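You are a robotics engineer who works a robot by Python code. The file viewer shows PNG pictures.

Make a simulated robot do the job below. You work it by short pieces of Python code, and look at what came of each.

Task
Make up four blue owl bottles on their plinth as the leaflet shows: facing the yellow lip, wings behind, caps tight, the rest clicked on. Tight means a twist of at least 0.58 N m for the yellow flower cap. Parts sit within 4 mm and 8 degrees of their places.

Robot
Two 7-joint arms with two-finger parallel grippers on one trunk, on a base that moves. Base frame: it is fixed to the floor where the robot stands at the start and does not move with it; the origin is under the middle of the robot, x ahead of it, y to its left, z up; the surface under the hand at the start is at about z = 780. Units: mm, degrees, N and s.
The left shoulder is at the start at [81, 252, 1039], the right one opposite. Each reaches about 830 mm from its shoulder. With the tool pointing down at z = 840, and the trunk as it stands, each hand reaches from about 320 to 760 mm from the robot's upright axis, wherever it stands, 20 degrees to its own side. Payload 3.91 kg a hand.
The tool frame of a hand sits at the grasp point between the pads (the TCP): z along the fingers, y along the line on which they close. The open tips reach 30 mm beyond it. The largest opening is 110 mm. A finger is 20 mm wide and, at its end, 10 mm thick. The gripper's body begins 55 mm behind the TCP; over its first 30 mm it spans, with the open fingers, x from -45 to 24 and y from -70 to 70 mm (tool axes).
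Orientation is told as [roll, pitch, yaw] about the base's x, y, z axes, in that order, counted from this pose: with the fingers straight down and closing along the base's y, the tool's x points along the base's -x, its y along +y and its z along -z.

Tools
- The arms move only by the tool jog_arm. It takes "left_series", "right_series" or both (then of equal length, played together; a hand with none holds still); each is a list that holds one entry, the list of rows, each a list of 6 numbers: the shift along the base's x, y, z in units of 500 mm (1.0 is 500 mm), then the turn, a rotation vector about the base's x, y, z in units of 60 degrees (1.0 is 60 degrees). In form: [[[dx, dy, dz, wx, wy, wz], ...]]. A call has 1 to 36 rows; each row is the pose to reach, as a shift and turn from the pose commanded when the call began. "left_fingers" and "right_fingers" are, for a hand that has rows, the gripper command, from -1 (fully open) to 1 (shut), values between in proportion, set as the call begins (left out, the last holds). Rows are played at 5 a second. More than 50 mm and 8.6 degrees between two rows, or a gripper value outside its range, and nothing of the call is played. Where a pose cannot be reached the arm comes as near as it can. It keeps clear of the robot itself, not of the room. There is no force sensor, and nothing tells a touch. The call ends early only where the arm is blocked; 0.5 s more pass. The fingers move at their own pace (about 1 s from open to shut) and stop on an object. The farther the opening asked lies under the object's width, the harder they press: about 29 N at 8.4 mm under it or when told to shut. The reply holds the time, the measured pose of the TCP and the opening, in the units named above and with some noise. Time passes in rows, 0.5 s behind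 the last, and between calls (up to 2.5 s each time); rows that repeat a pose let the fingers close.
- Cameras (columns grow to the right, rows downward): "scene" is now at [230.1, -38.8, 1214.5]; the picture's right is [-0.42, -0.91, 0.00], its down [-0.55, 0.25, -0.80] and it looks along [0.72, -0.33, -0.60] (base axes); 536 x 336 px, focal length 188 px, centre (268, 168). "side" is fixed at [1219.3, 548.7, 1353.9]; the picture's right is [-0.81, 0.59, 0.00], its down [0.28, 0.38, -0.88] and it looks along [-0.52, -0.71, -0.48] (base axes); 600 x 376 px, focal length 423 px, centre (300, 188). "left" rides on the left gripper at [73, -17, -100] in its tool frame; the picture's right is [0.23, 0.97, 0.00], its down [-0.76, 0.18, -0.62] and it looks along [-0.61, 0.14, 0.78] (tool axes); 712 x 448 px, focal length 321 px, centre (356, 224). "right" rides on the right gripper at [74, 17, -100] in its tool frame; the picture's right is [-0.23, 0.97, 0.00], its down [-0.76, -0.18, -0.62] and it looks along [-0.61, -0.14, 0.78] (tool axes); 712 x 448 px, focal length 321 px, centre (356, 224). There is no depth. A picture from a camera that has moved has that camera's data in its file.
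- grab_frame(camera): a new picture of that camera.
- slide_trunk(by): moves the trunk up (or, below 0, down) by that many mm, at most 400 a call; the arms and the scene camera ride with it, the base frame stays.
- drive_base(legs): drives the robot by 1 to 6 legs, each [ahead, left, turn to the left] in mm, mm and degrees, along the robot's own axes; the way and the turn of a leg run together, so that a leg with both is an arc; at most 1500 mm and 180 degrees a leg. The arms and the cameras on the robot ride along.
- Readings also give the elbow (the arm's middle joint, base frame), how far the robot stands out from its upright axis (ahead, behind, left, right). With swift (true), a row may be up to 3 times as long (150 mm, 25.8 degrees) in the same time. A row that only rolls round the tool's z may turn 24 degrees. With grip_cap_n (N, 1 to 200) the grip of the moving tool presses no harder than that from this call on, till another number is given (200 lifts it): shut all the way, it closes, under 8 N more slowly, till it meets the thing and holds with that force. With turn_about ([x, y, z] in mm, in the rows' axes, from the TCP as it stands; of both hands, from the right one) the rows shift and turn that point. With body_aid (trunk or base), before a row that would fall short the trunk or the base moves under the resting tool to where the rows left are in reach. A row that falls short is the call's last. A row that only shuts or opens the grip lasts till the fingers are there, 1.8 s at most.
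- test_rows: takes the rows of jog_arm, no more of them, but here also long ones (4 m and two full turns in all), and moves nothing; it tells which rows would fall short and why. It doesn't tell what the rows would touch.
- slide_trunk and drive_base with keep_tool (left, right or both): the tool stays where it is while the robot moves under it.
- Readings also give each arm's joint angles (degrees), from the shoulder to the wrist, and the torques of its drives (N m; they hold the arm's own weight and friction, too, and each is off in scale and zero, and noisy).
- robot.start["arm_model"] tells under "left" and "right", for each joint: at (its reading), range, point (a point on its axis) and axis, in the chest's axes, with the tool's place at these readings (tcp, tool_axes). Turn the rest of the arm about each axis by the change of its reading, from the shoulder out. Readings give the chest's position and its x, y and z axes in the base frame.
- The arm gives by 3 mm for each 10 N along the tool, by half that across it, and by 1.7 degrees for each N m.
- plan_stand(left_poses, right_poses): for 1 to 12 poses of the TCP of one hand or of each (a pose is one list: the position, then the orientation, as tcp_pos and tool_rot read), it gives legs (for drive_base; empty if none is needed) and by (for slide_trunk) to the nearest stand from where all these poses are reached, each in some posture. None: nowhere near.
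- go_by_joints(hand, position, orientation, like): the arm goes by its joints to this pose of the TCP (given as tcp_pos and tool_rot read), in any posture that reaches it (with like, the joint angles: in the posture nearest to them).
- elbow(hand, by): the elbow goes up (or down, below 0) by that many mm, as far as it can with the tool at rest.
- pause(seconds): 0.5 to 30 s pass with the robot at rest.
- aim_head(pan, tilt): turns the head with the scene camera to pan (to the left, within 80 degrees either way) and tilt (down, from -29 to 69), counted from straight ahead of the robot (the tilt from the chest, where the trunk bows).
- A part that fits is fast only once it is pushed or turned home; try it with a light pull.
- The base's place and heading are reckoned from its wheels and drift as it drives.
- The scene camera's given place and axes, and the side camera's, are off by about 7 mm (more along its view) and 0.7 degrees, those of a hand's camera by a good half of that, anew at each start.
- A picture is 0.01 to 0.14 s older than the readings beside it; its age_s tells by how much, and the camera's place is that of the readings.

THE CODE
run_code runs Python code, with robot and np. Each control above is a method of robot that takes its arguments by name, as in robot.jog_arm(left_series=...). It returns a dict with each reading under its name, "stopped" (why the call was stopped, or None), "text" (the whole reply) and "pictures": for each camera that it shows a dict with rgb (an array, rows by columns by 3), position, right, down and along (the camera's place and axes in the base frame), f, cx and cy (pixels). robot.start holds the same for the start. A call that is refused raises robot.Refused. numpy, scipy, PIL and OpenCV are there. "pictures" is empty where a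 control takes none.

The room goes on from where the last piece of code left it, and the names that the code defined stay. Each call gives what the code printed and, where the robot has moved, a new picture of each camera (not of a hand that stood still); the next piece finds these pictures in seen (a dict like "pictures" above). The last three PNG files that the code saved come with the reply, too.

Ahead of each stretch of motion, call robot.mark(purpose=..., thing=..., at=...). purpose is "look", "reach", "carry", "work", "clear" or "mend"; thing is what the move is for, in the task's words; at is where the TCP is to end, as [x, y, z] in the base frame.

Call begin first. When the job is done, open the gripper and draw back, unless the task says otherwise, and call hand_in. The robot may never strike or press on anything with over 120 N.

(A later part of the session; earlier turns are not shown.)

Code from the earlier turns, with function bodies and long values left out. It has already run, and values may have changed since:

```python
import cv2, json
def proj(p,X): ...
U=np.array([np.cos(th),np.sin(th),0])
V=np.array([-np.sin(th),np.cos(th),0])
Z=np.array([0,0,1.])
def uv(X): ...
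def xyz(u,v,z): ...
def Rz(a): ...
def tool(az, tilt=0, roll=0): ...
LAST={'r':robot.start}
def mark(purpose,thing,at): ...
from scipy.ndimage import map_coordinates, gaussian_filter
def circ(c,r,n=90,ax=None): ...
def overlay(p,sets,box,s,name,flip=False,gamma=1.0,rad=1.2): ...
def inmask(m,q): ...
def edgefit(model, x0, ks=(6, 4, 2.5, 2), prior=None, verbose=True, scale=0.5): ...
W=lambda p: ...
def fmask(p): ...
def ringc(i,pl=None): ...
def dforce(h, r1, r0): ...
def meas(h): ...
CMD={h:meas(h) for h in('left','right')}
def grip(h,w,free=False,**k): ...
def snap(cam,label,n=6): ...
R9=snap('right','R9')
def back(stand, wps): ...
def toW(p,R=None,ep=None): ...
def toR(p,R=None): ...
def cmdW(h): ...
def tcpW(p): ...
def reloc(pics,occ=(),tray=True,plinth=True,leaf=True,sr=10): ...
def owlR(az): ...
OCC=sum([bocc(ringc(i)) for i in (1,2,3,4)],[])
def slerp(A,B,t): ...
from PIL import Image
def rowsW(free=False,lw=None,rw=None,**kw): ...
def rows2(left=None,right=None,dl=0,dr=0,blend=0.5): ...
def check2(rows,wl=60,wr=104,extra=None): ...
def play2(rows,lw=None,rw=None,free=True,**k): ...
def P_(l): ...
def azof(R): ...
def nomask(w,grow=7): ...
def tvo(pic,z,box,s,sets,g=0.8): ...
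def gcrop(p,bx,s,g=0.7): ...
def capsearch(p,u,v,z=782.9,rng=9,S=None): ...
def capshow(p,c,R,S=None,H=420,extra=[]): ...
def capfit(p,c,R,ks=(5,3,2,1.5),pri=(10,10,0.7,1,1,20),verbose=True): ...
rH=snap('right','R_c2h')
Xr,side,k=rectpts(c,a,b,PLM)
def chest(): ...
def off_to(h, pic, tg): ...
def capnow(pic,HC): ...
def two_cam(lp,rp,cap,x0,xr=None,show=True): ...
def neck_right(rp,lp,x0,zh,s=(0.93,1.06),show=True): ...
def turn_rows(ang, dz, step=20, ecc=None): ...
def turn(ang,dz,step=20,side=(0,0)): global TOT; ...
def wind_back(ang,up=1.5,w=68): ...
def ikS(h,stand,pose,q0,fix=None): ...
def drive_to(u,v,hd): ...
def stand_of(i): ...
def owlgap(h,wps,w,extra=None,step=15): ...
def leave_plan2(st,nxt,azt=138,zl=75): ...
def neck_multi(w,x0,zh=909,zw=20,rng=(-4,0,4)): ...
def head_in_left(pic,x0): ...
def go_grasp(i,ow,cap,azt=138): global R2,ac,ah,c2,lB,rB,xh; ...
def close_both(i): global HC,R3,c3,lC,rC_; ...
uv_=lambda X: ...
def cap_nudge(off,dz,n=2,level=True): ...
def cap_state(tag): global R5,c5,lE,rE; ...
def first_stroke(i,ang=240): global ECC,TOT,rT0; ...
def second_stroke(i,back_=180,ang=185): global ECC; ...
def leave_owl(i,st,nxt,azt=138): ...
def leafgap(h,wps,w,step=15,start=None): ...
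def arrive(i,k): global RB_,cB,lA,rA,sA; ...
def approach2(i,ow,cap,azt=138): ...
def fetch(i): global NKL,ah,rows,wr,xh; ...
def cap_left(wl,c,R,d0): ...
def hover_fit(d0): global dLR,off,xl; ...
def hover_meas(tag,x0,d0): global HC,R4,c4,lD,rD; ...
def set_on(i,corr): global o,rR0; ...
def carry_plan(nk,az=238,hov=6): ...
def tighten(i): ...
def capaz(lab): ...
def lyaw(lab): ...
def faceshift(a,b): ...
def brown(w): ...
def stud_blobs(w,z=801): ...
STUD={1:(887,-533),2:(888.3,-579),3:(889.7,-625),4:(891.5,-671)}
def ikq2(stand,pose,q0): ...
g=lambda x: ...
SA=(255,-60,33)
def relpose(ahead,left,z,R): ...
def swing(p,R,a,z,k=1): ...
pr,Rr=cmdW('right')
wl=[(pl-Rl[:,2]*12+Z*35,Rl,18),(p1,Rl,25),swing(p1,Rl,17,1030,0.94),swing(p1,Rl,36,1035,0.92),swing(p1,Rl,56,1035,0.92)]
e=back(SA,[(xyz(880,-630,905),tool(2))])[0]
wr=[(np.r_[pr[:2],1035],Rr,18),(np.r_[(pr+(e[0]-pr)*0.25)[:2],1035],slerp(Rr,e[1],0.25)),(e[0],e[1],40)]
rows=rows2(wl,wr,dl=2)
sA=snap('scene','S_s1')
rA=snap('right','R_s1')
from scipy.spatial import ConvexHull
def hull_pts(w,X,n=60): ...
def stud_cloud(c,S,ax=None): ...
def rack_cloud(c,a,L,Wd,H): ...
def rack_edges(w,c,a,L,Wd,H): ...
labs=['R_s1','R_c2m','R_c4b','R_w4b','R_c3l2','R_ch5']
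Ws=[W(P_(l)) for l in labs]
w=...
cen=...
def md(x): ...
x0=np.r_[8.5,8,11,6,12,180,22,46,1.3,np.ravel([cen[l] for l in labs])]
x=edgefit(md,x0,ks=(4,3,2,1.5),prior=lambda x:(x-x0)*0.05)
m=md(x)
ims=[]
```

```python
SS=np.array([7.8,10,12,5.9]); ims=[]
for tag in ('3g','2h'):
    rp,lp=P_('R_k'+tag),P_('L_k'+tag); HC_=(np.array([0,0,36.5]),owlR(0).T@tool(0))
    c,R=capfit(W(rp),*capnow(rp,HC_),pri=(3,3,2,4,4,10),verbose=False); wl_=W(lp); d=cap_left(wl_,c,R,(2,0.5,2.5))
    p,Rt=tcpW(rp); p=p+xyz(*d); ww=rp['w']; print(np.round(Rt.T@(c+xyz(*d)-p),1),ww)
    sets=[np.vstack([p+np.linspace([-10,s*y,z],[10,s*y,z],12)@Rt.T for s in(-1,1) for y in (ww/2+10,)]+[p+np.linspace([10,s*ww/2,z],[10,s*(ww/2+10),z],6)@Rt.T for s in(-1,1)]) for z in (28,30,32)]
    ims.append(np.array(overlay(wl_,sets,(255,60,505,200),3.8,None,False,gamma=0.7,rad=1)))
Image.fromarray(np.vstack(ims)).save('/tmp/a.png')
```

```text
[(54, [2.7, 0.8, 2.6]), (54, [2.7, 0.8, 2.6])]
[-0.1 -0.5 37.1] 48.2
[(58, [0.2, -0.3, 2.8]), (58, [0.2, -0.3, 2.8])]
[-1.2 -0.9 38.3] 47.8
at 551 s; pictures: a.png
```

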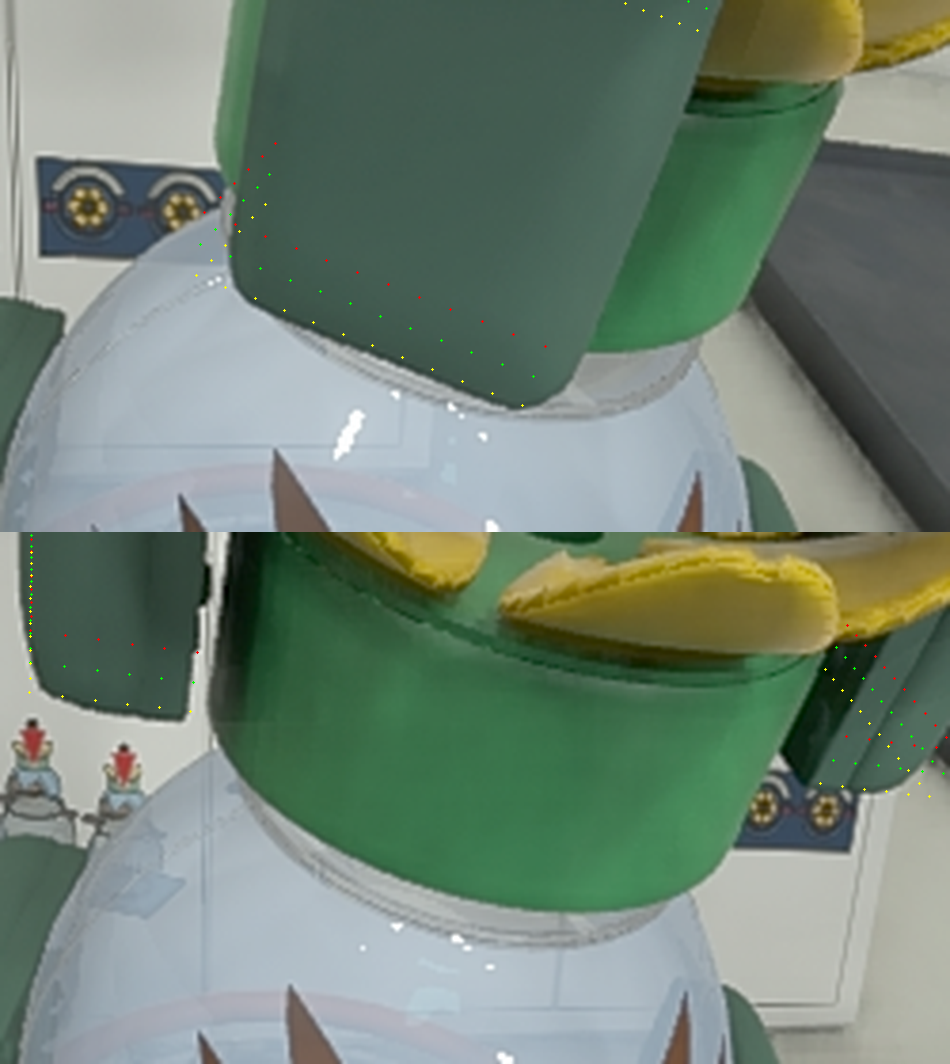

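```python
ZS=792.6; GZ=37.6
def stud_parts(w,c,ax=None,held=False):
    X=hull_pts(w,stud_cloud(c,SS,ax),48); q=proj(w,X)
    ax=Z if ax is None else ax; T=circ(c+ax*SS[2],SS[3],24,ax)
    k=np.ones(len(X),bool)
    if '_mk' not in w: w['_mk']=cv2.erode(fmask({a:b for a,b in w.items() if a!='hide'}),np.ones((3,3),np.uint8))
    if not held: k&=inmask(w['_mk'],q)
    return [(w,X,k,dict(chan=(1,-0.6,-0.6),sign=-1 if np.cross(q[1]-q[0],q[2]-q[1])>0 else -1,minG=1.5))]
def stud_fit(w,c,zw=1.5,ks=(5,3,2,1.5),show=None):
    def md(x):
        X=hull_pts(w,stud_cloud(c+xyz(*x),SS),48); return [(w,X,None,dict(chan=(1,-0.3,-1.0),minG=2.5))]
    x=edgefit(md,np.zeros(3),ks=ks,prior=lambda x:x*np.array([0.02,0.02,zw])); c2=c+xyz(*x)
    if show:
        X=md(x)[0][1]; q=proj(w,X).mean(0); overlay(w,[X],(int(q[0]-50),int(q[1]-40),int(q[0]+50),int(q[1]+40)),8,show,False,gamma=0.7,rad=1)
    return c2
def stud_on_rack(pic,k,show=None):
    w=W(pic); b=min(stud_blobs(w,801),key=lambda a:abs(a[1]-STUD[k][1])); c=stud_fit(w,xyz(b[0]+0.7,b[1],ZS),show=show); print('stud',k,uv(c)); return c
cs=stud_on_rack(rA,4)
gp,gR=off_to('right',rA,(cs+Z*GZ,tool(2)))
wr=[(gp+Z*28,gR,22),(gp,gR,10)]; rows=rows2(None,wr); print(robot.test_rows(**rows)['text'])
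mark('reach','brown stud for owl bottle 4',toR(gp))
r=play2(rows,rw=32)
rB=snap('right','R_s4b'); cs=stud_fit(W(rB),cs,zw=1.0,show='/tmp/a.png'); p,Rt=tcpW(rB); a_s=Rt.T@(cs-p); print(uv(cs),'in tool',np.round(a_s,1))
```

```text
fit n 51 med 0.14 inl 1.0
stud 4 [ 889.  -673.3  792.6]
every row is in reach
  right at [ 870.9 -685.   830.4] lag [-0.5 -0.3  0.2] [-0.1  0.1  0.2] w 32.0 q [106, 100, -86, 44, 102, -83, -26] tq [0.11, 7.13, 4.75, -0.39, 0.04, -0.46, 0.03]
fit n 51 med 0.27 inl 0.92
[ 888.9 -673.7  792.8] in tool [-0.3 -0.1 37.5]
at 553 s; pictures: scene, right, side, a.png
```

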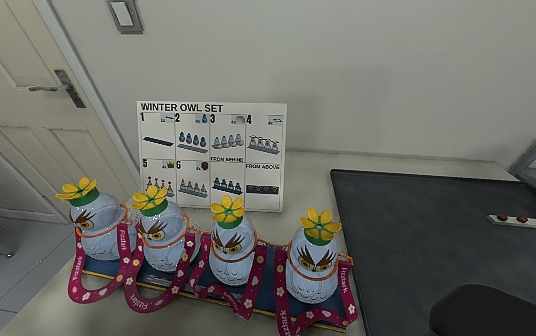

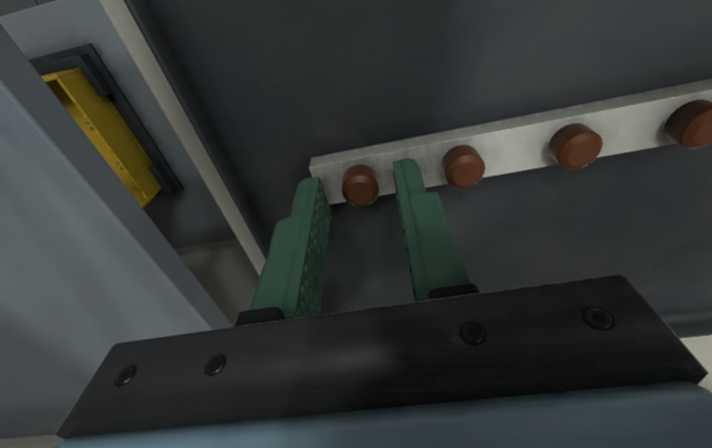

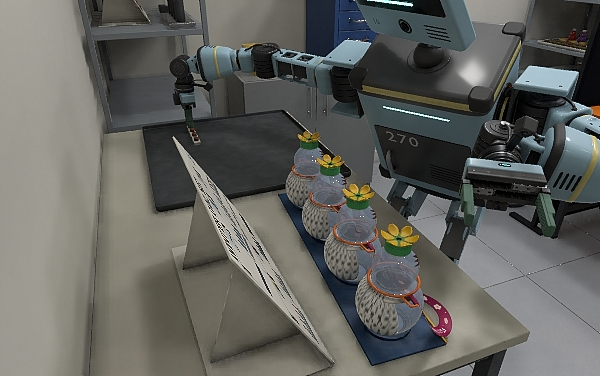

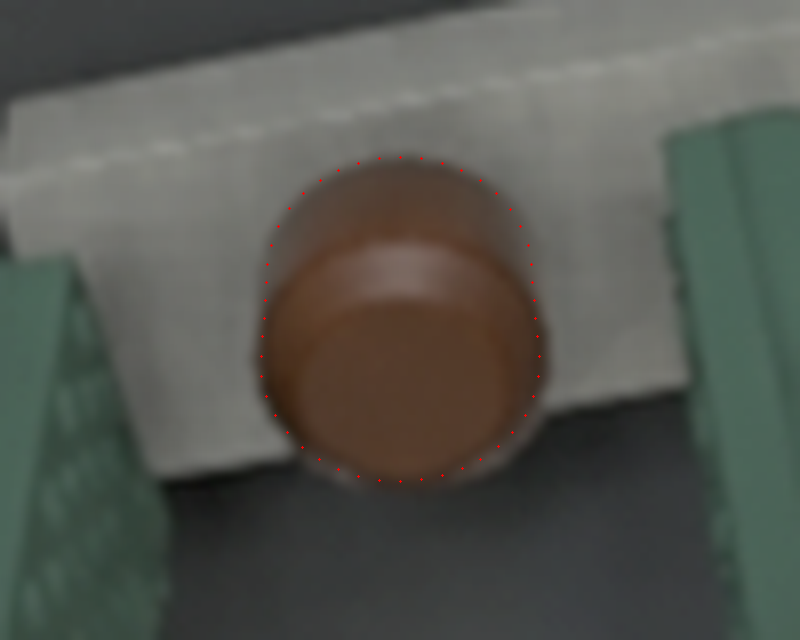

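```python
mark('reach','brown stud: grip',CMD['right'][0])
r=grip('right',0)
rC_=snap('right','R_s4c')
CAP={}
for i,lab in ((1,'R_k1o'),(2,'R_k2z'),(3,'R_k3z'),(4,'R_k4v')):
    p=P_(lab); c,R=capfit(W(p),*capnow(p,(np.array([0,0,36.5]),owlR(0).T@tool(0))),pri=(3,3,2,4,4,10),verbose=False); CAP[i]=(c,(azof(R)+2)%60); print(i,uv(c),CAP[i][1])
Image.fromarray(np.hstack([gcrop(p,(310,140,410,220),8,0.7) for p in (rB,rC_)])).save('/tmp/a.png')
```

```text
right at [ 870.9 -685.   830.4] lag [-0.3 -0.2  0.1] [-0.1  0.1  0.1] w 15.3 q [106, 100, -86, 44, 102, -83, -26] tq [0.2, 6.12, 4.65, -1.24, 0.02, -0.39, 0.04]
1 [679.5 415.7 944.5] 27.846102487031573
2 [670.4 266.1 944. ] 26.624652378172073
3 [670.1 123.  944.3] 26.305086052723823
4 [659.  -20.6 946.5] 26.733485105486352
at 554 s; pictures: scene, right, side, a.png
```

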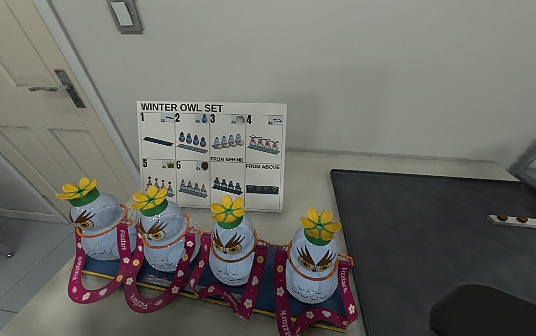

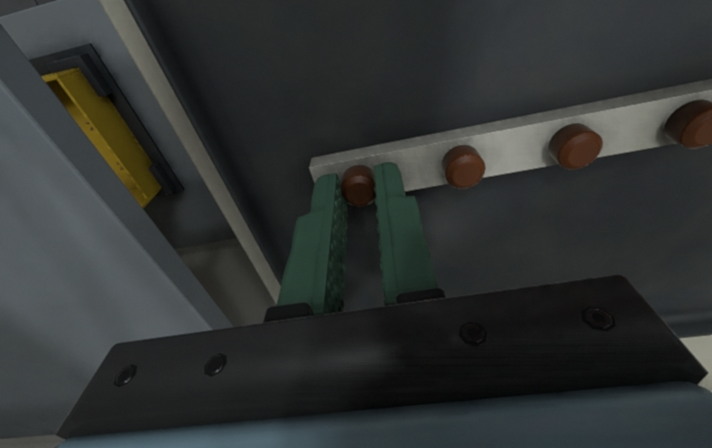

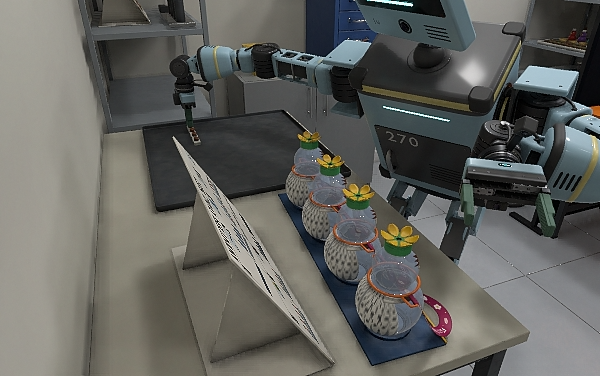

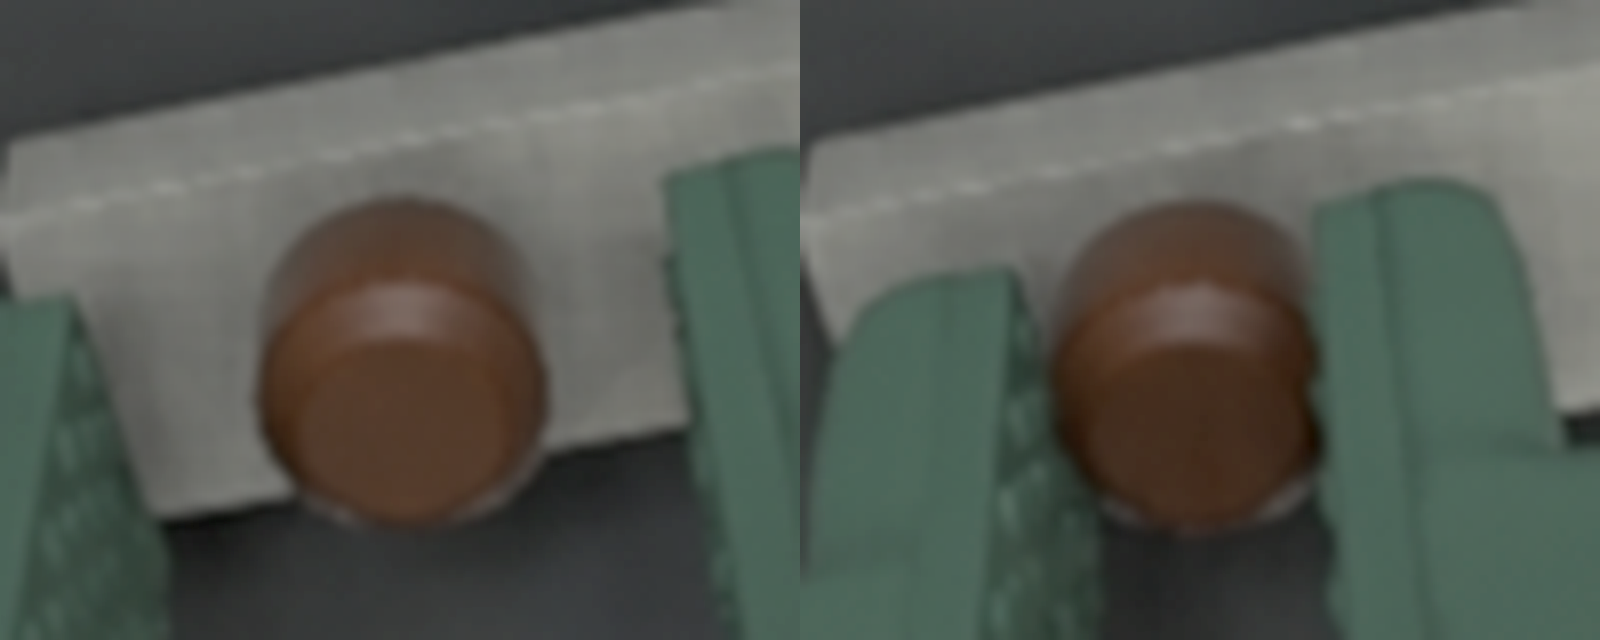

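```python
AS=np.array([-0.6,-0.5,37.5])
def stud_carry(i,hov=23,az=-3):
    p0,R0=cmdW('right'); R1=tool(az); c=CAP[i][0].copy(); c[2]=945; tp=c+Z*(17.8+hov)-R1@AS
    P=lambda f,z:np.r_[(p0+(tp-p0)*f)[:2],z]; D=np.linalg.norm((tp-p0)[:2]); f4=min(0.55,(p0@V+170)/(p0@V-tp@V)) 
    return [(p0+Z*16,R0,8),(p0+Z*45,R0,25),(P(f4*0.35,950),slerp(R0,R1,0.3)),(P(f4,1035),slerp(R0,R1,0.7)),(P(1-45/D,1045),R1),(tp,R1,18)]
SCL=np.vstack([circ([0,0,37.5],8,12),[[0,0,44]]])
wr=stud_carry(4); rows=rows2(None,wr); check2(rows,92,16); owlgap('right',wr,16,SCL)
if 'every row' in robot.test_rows(**rows)['text']:
    mark('carry','brown stud to the flower of owl bottle 4',toR(wr[-1][0]))
    r=play2(rows); rD=snap('right','R_s4d')
    Image.fromarray(gcrop(rD,(260,90,460,270),5,0.8)).save('/tmp/a.png')
```

```text
24 rows; hand-hand [953, 953, 952, 949, 923, 886, 849, 811, 772, 732, 692, 653, 614, 574, 533, 490, 447, 404, 361, 321, 298, 282, 268, 266]
every row is in reach
right to owls [548, 548, 548, 548, 548, 547, 536, 512, 486, 461, 436, 411, 385, 360, 337, 316, 291, 266, 241, 215, 189, 166, 142, 111, 81, 54, 37, 22, 15, 9, 5, 3]
  right at [ 655.5  -26.1 1024.8] lag [0.5 0.5 1.5] [-0.  -0.1 -0.1] w 15.3 q [7, 139, 55, 128, 133, -76, 103] tq [9.68, 2.27, 4.71, -5.42, 0.22, -0.4, -0.02]
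at 559 s; pictures: scene, right, side, a.png
```

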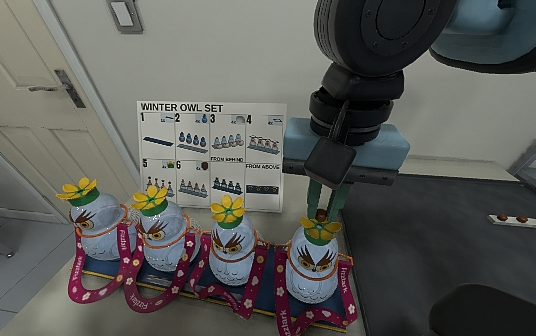

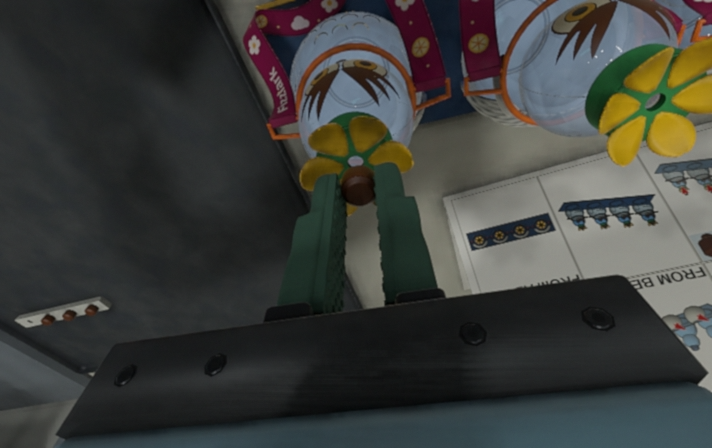

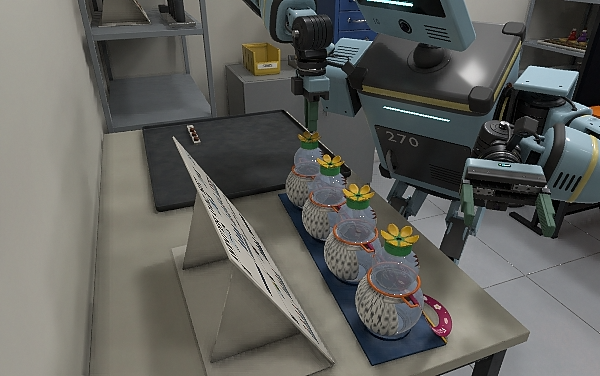

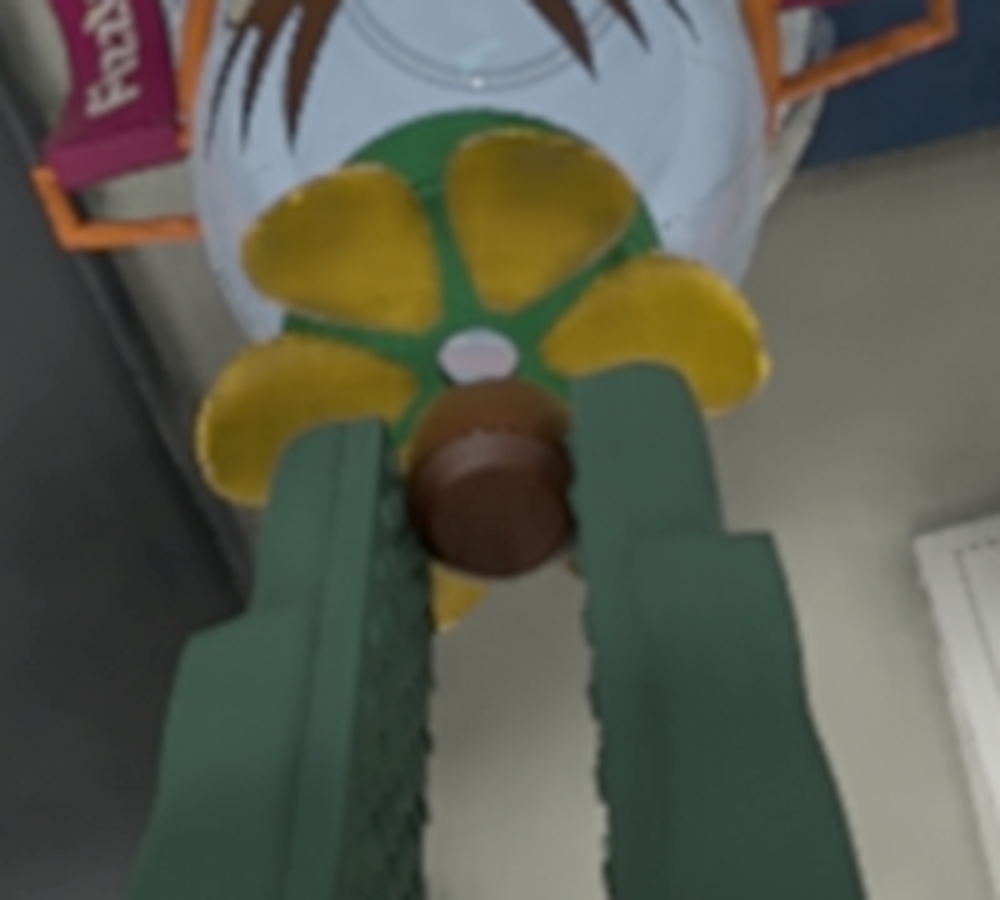

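```python
def cap_under(pic,c0,az0,pri=(10,10,3,1.5,1.5,20),show=True):
    w=W(pic); p,Rt=tcpW(pic); s=p+Rt@AS
    m=cv2.erode(fmask({a:b for a,b in w.items() if a!='hide'}),np.ones((5,5),np.uint8))
    X=proj(w,stud_cloud(s,SS+[1.3,0,1,1.3])); cv2.fillConvexPoly(m,cv2.convexHull(np.round(X).astype(np.int32)),0); w['_m']=m
    b=capsearch(w,c0@U,c0@V,z=c0[2],rng=6) if az0 is None else (0,c0@U,c0@V,az0)
    c,R=capfit(w,xyz(b[1],b[2],c0[2]),owlR(b[3]),pri=pri)
    hole=c+R[:,2]*17.8; off=uv(s-hole); print('stud underside from hole',off,'tool az',round(azof(Rt)-180,1))
    if show: Image.fromarray(capshow(w,c,R,H=800,extra=[hull_pts(w,stud_cloud(s,SS),40)])).save('/tmp/a.png')
    return c,R,off
c0=CAP[4][0].copy(); c0[2]=945; c6,R6,off=cap_under(rD,c0,None)
```

```text
fit n 86 med 0.26 inl 0.83
cap [663.  -23.1 944.9] az 27.1 up [-0.5  0.3]
stud underside from hole [-3.4  2.8 24.2] tool az -3.0
at 559 s; pictures: a.png
```

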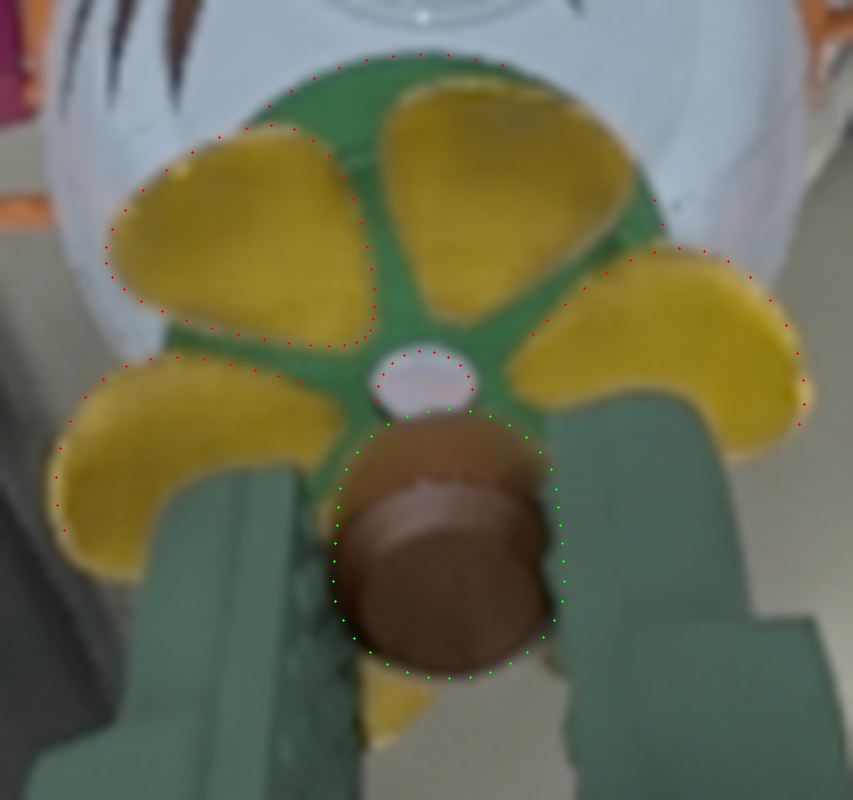

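```python
def stud_nudge(off,dz,n=3,k=1.0):
    pc,Rc=cmdW('right'); d=-xyz(off[0],off[1],0)*k
    return rowsW(right=[(pc+d*min(1,(j+1)/max(n-1,1))-Z*dz*(j+1)/n,Rc) for j in range(n)])
mark('carry','brown stud: peg into the flower of owl bottle 4',toR(cmdW('right')[0]-Z*24))
r=stud_nudge(off,off[2]-10,k=0.9)
rE=snap('right','R_s4e'); sE=snap('scene','S_s4e'); c6,R6,off=cap_under(rE,c6,azof(R6))
Image.fromarray(gcrop(sE,(280,190,360,260),10,0.8)).save('/tmp/b.png')
```

```text
right at [ 659.8  -28.7 1008.1] lag [ 1.6  0.3 -1.5] [ 0.  -0.1 -0. ] w 15.3 q [3, 137, 56, 130, 129, -76, 105] tq [9.24, 2.86, 4.56, -4.1, 0.01, -0.25, 0.03]
fit n 83 med 0.27 inl 0.84
cap [663.7 -22.6 944.1] az 26.8 up [-0.7  0.6]
stud underside from hole [ 0.5 -0.1  8.7] tool az -3.1
at 560 s; pictures: scene, right, side, a.png, b.png
```

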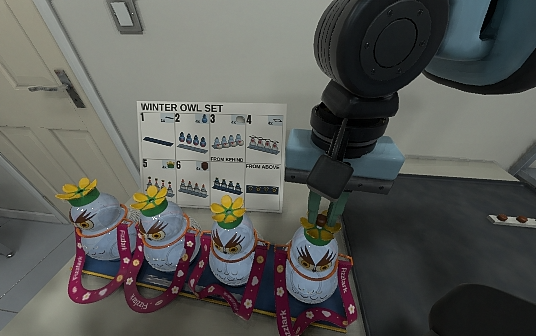

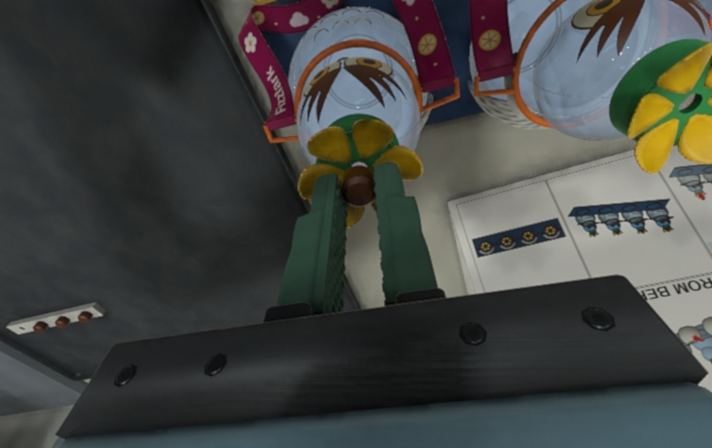

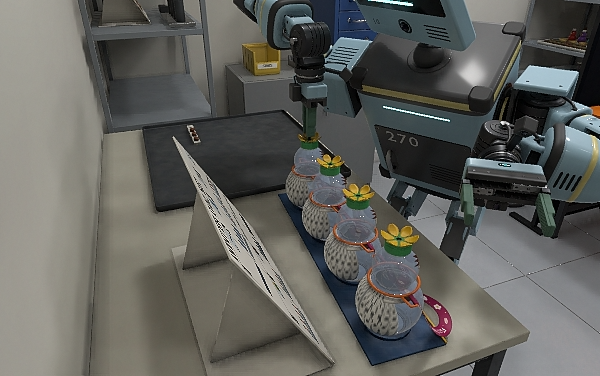

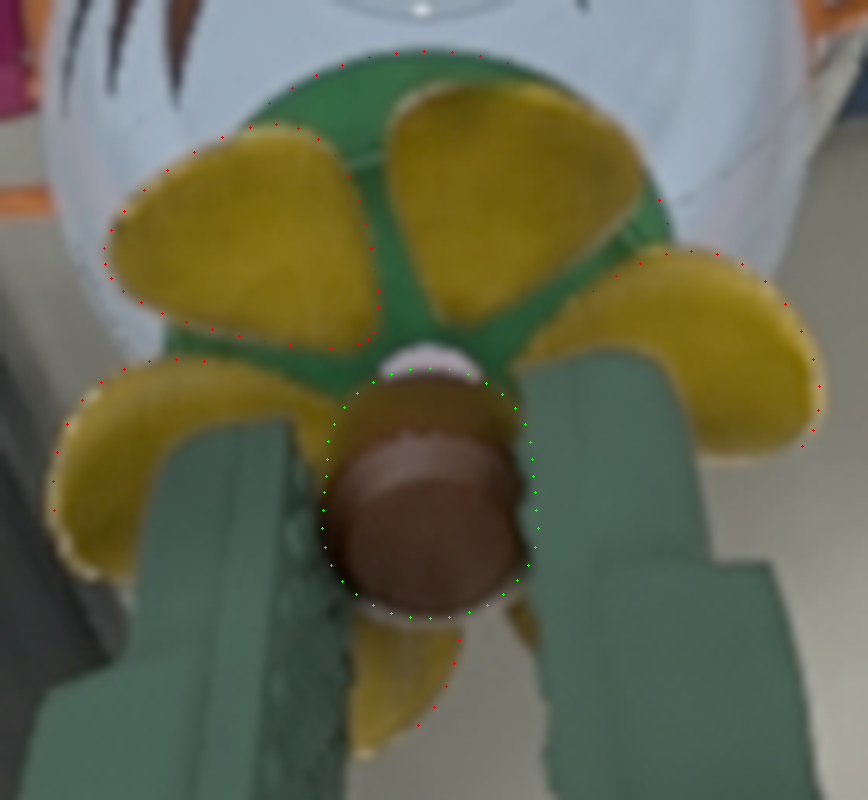

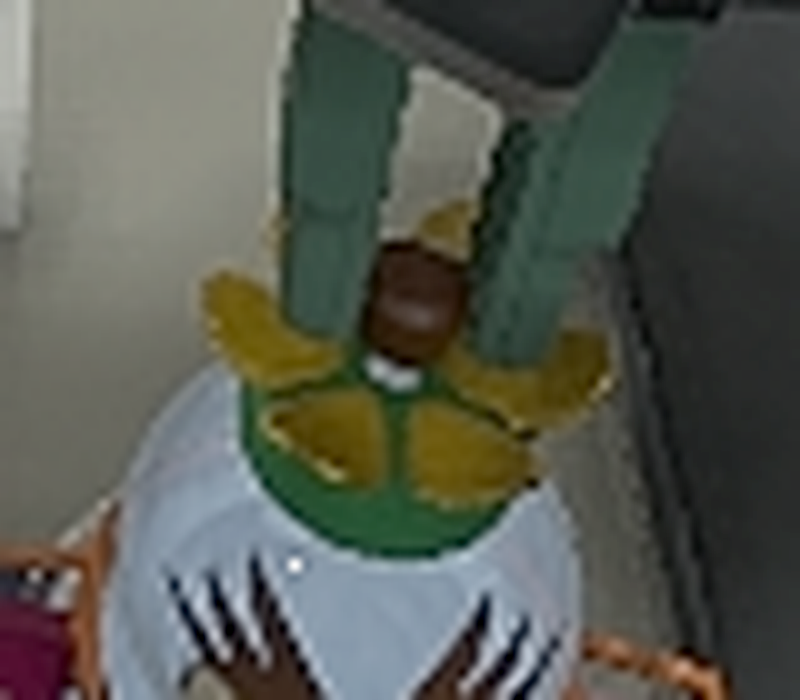

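```python
rR0=LAST['r']
r=stud_nudge(off,off[2]+0.5,n=3,k=0.5); print(dforce('right',r,rR0))
rF=snap('right','R_s4f'); c7,R7,off=cap_under(rF,c6,azof(R6))
```

```text
right at [ 657.9  -30.3 1001.4] lag [-0.  -1.3  0.9] [0.3 0.  0.1] w 15.3 q [3, 136, 56, 131, 128, -75, 105] tq [7.56, 2.84, 3.84, -3.38, -0.01, -0.41, 0.04]
[ 0.5 -0.2 -4.  -0.1  0.1  0. ]
fit n 63 med 0.27 inl 0.92
cap [662.3 -23.8 945.4] az 26.7 up [-0.8  0.2]
stud underside from hole [-0.1 -0.2  0.6] tool az -3.0
at 561 s; pictures: scene, right, side, a.png
```

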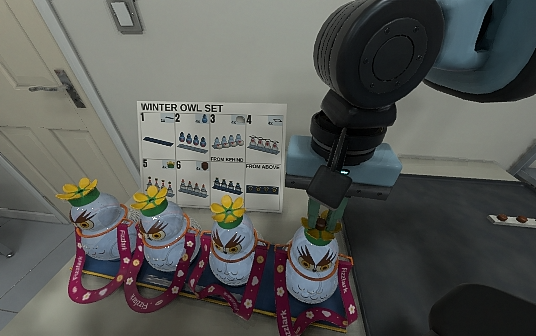

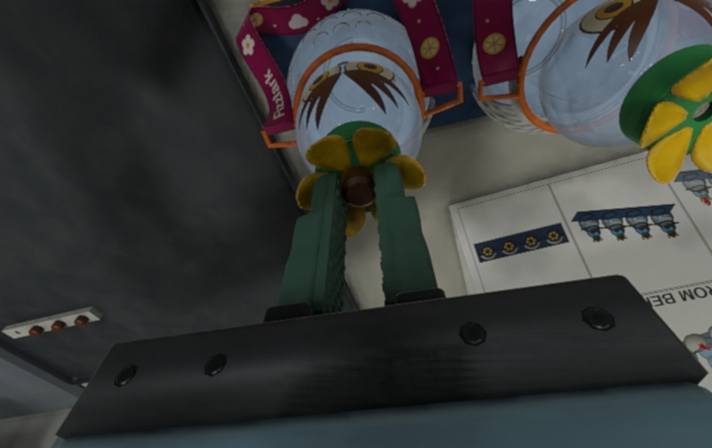

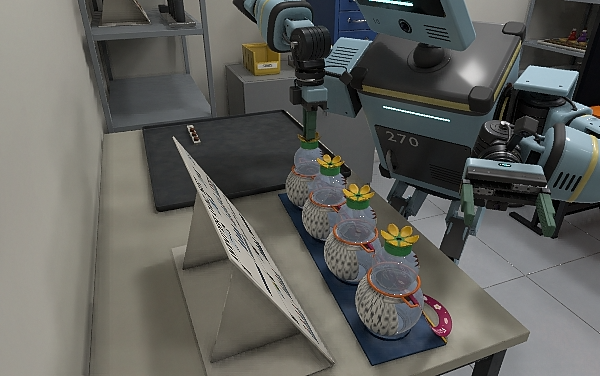

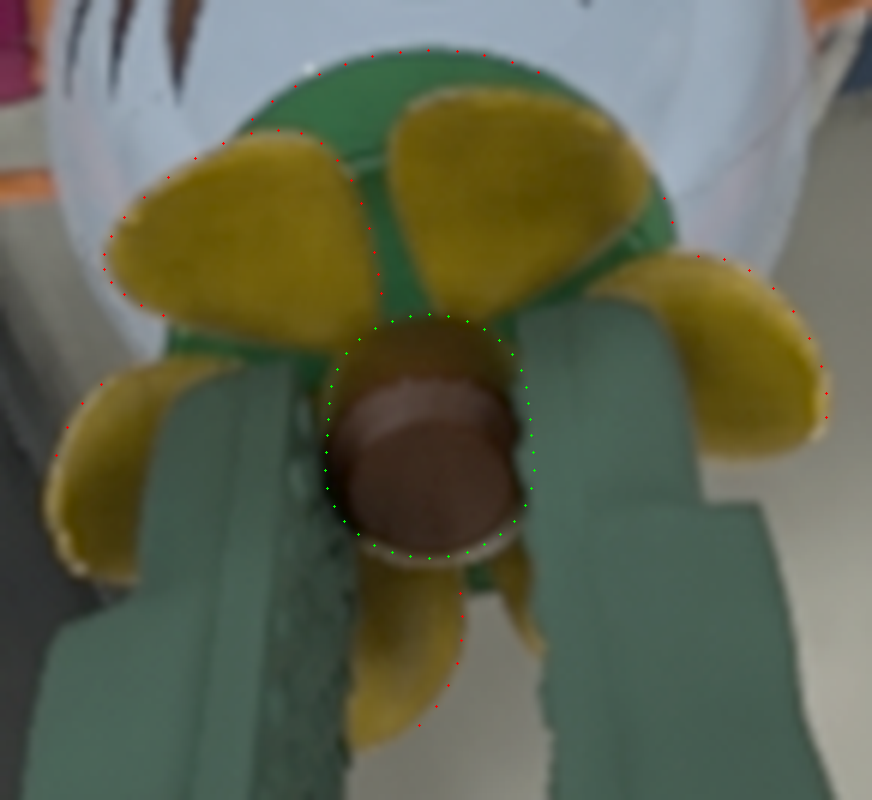

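```python
pc,Rc=cmdW('right')
mark('work','brown stud: press home on owl bottle 4',toR(pc-Z*7))
r=rowsW(right=[(pc-Z*2.5,Rc),(pc-Z*5,Rc),(pc-Z*7,Rc)]); print(dforce('right',r,rR0))
rG=snap('right','R_s4g'); c8,R8,off=cap_under(rG,c7,azof(R7))
Image.fromarray(np.hstack([gcrop(p,(285,90,435,245),5.5,0.7) for p in (rF,rG)])).save('/tmp/b.png')
```

```text
right at [ 658.3  -29.6 1000.5] lag [ 0.4 -0.6  7. ] [ 0.3 -0.3  0. ] w 15.3 q [2, 137, 56, 131, 128, -74, 106] tq [3.86, 3.79, 1.29, 0.22, 0.06, 0.0, 0.11]
[ -2.9  -0.3 -19.6   0.3  -0.4  -0.1]
fit n 63 med 0.24 inl 0.94
cap [662.9 -23.3 945.2] az 26.4 up [-0.9  0.4]
stud underside from hole [-0.  -0.1 -0. ] tool az -3.0
at 562 s; pictures: scene, side, a.png, b.png
```

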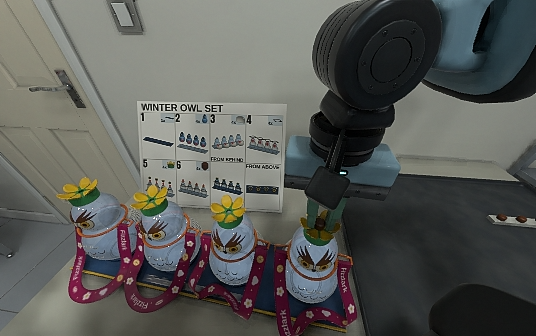

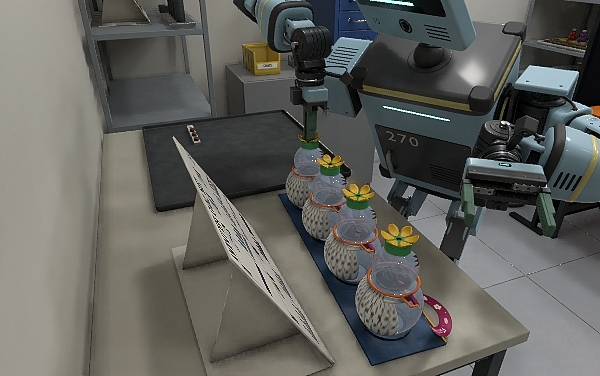

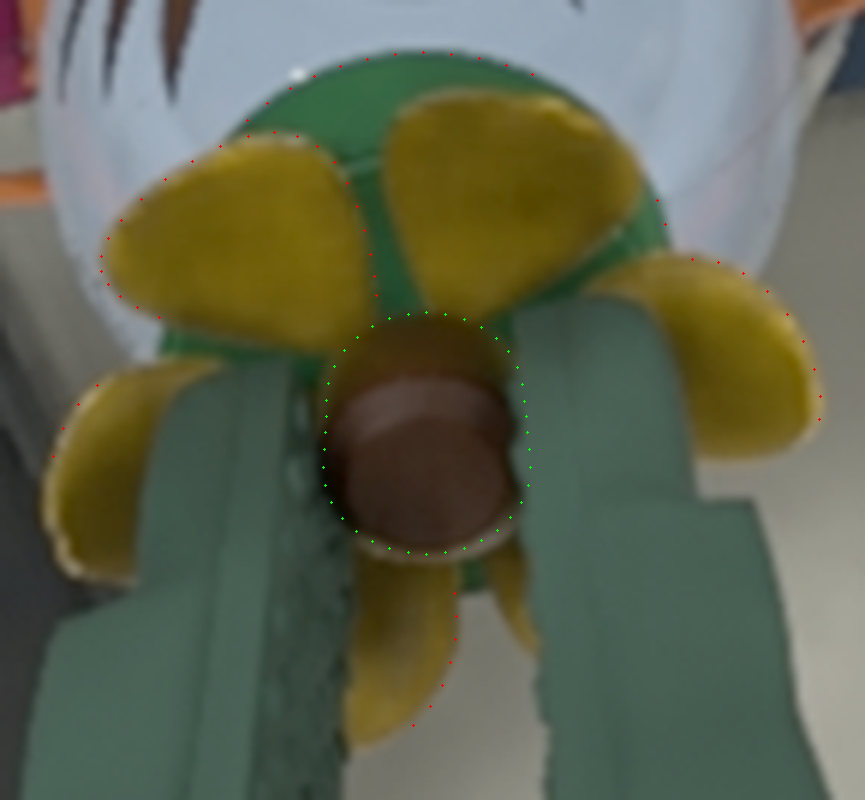

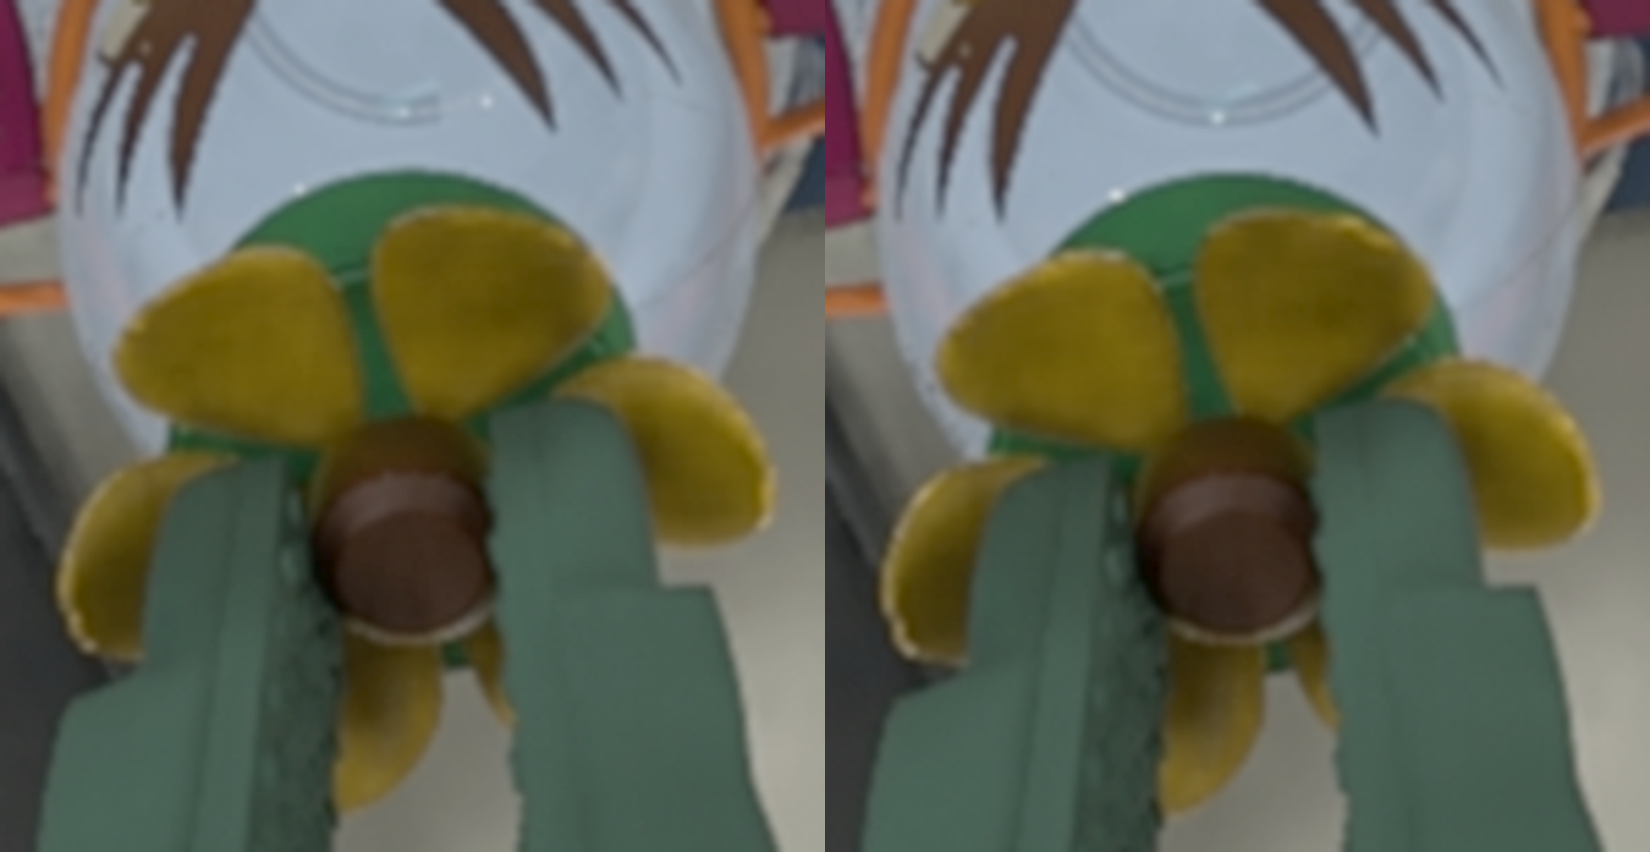

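```python
def stud_pull(i,tag='h'):
    global rH,off,c9,R9
    pc,Rc=cmdW('right'); lag=(toW(*meas('right'))[0]-pc)[2]
    mark('work','brown stud: light pull on owl bottle %d'%i,toR(pc+Z*(lag+4)))
    r=rowsW(right=[(pc+Z*lag*0.6,Rc),(pc+Z*(lag+1.3),Rc),(pc+Z*(lag+4),Rc)]); print(dforce('right',r,rR0))
    rH=snap('right','R_s%d%s'%(i,tag)); c9,R9,off=cap_under(rH,c8+Z*2,azof(R8),show=False)
    Image.fromarray(np.hstack([gcrop(p,(255,0,470,245),4,0.7) for p in (rG,rH)])).save('/tmp/b.png')
stud_pull(4)
```

```text
right at [ 659.1  -28.8 1003.4] lag [ 1.1  0.2 -1.1] [ 0.2 -0.  -0.1] w 15.3 q [3, 137, 56, 130, 129, -75, 105] tq [9.69, 2.62, 4.91, -4.84, 0.16, -0.46, 0.0]
[ 1.  -0.1  3.2 -0.2  0.3  0. ]
fit n 63 med 0.23 inl 0.95
cap [663.4 -22.4 948.1] az 26.5 up [-0.6  0.1]
stud underside from hole [-0.  -0.1 -0. ] tool az -3.1
at 563 s; pictures: scene, right, side, b.png
```

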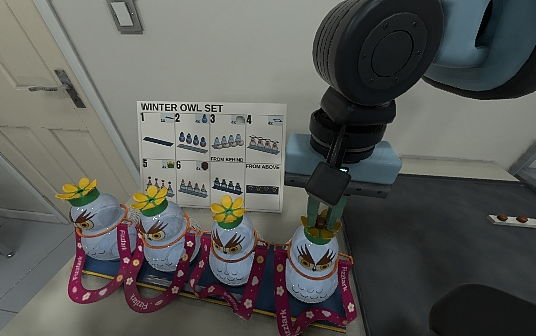

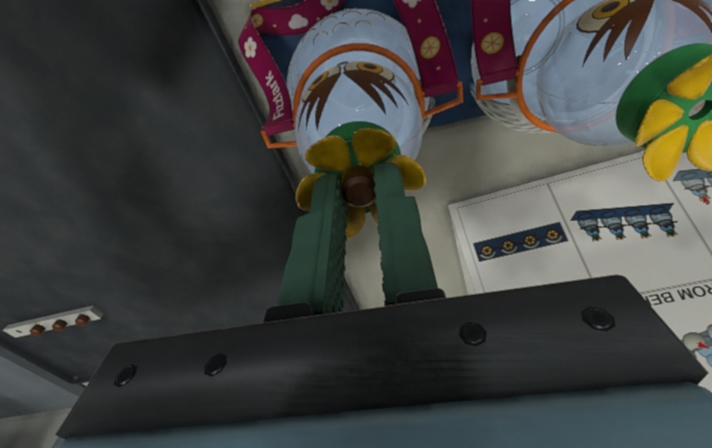

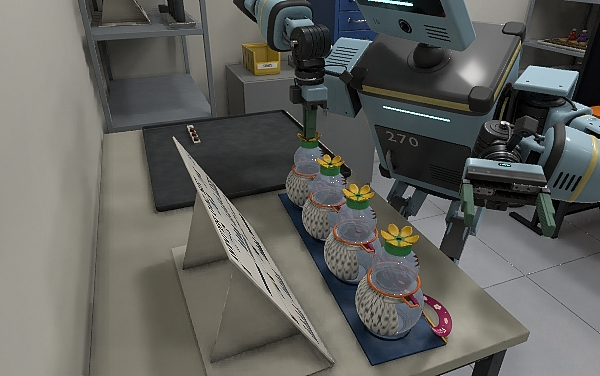

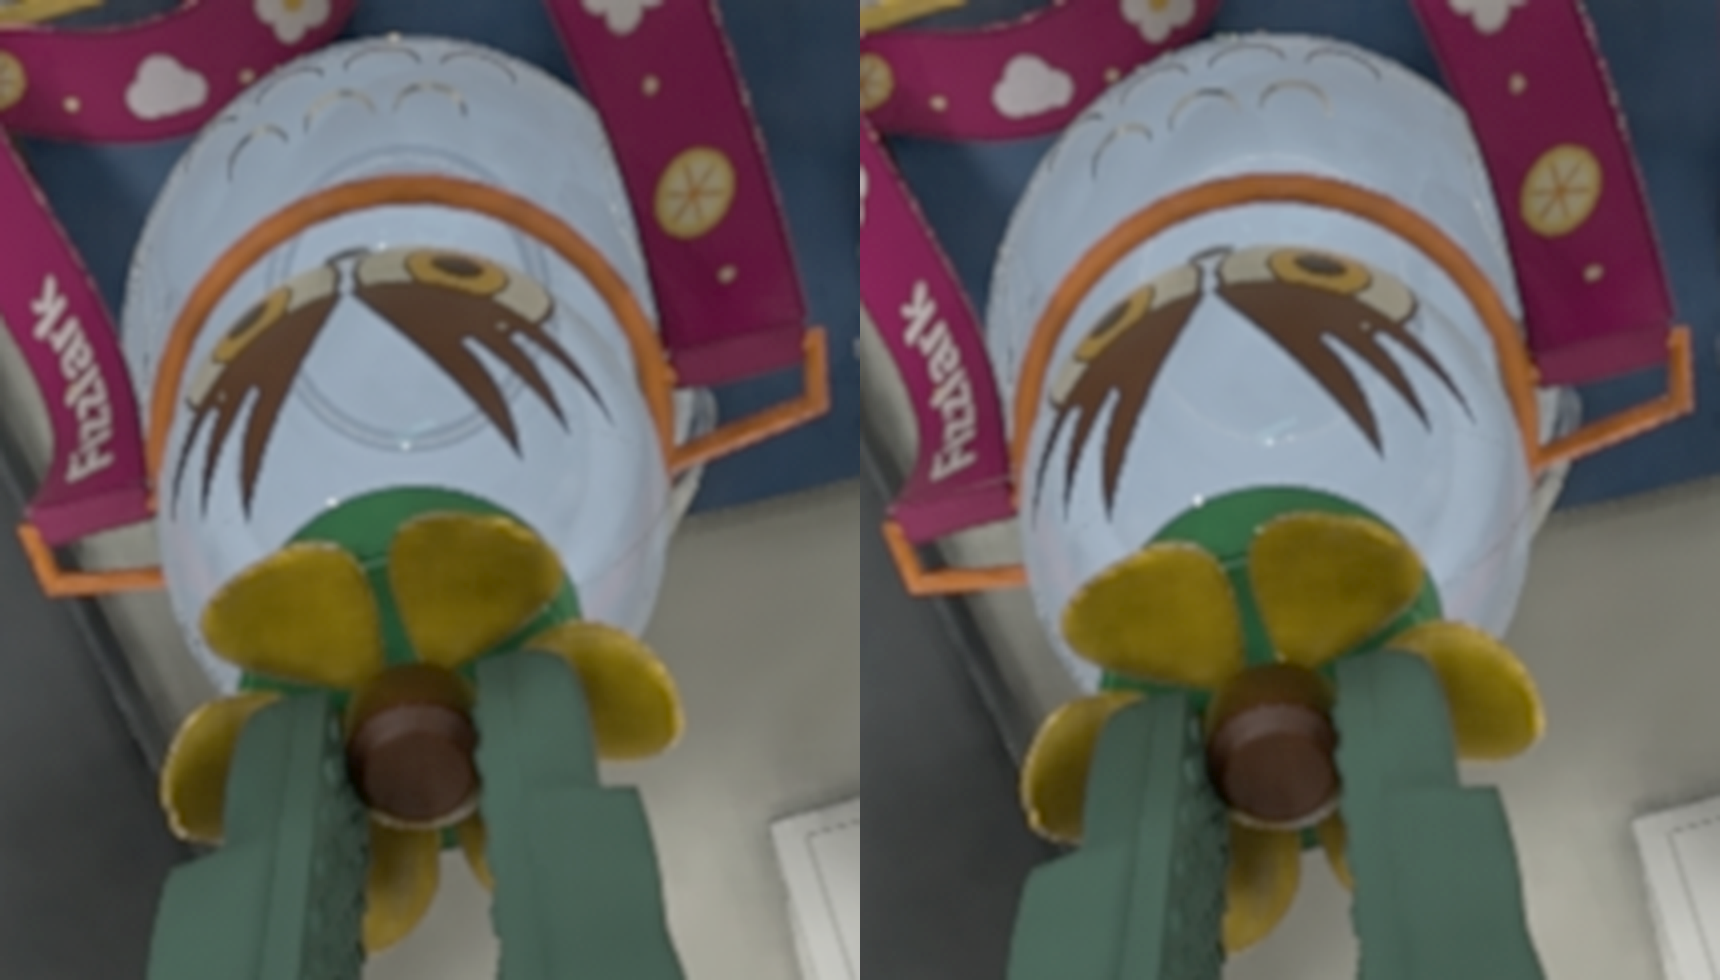

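```python
def base_check(pic,i,show=True):
    w=W(pic); cc=ringc(i); u0,v0=uv(cc)[:2]; cc=np.r_[cc[:2],781.5]; mk=nomask(w,5)
    a=np.asarray(w['rgb'],float); blue=((a[...,2]-a[...,0]>12)&(a[...,2]>95)).astype(np.uint8); mk=mk&cv2.erode(blue,np.ones((3,3),np.uint8))
    best=(-1e9,); g=gaussian_filter(a.mean(2),0.5)
    def sc(x):
        c=cc+xyz(x[0],x[1],0); s=0; n=0
        V_=[]
        for r_ in (27.2,28.8,30,31.3,33):
            q=proj(w,circ(c,r_,120)); V_.append((map_coordinates(g,[q[:,1]-.5,q[:,0]-.5],order=1,mode='nearest'),inmask(mk,q)))
        k=np.all([b for _,b in V_],0); v=[a_ for a_,_ in V_]
        return np.clip((v[0]+v[4])/2+v[2]*0.0-(v[1]+v[3])/2,-6,10)[k].sum()
    for du in np.arange(-10,8,0.5):
        for dv in np.arange(-9,9,0.5):
            s=sc((du,dv))
            if s>best[0]: best=(s,du,dv)
    print('base circle',np.round(best,1))
    if show: return tvo(w,781.5,(u0-90,u0+90,v0-110,v0+110),4,[Xr,circ(cc+xyz(best[1],best[2],0),33,40),[cc]])
Image.fromarray(base_check(rG,4)).save('/tmp/a.png')
```

```text
base circle [270.3  -2.   -5. ]
at 563 s; pictures: a.png
```

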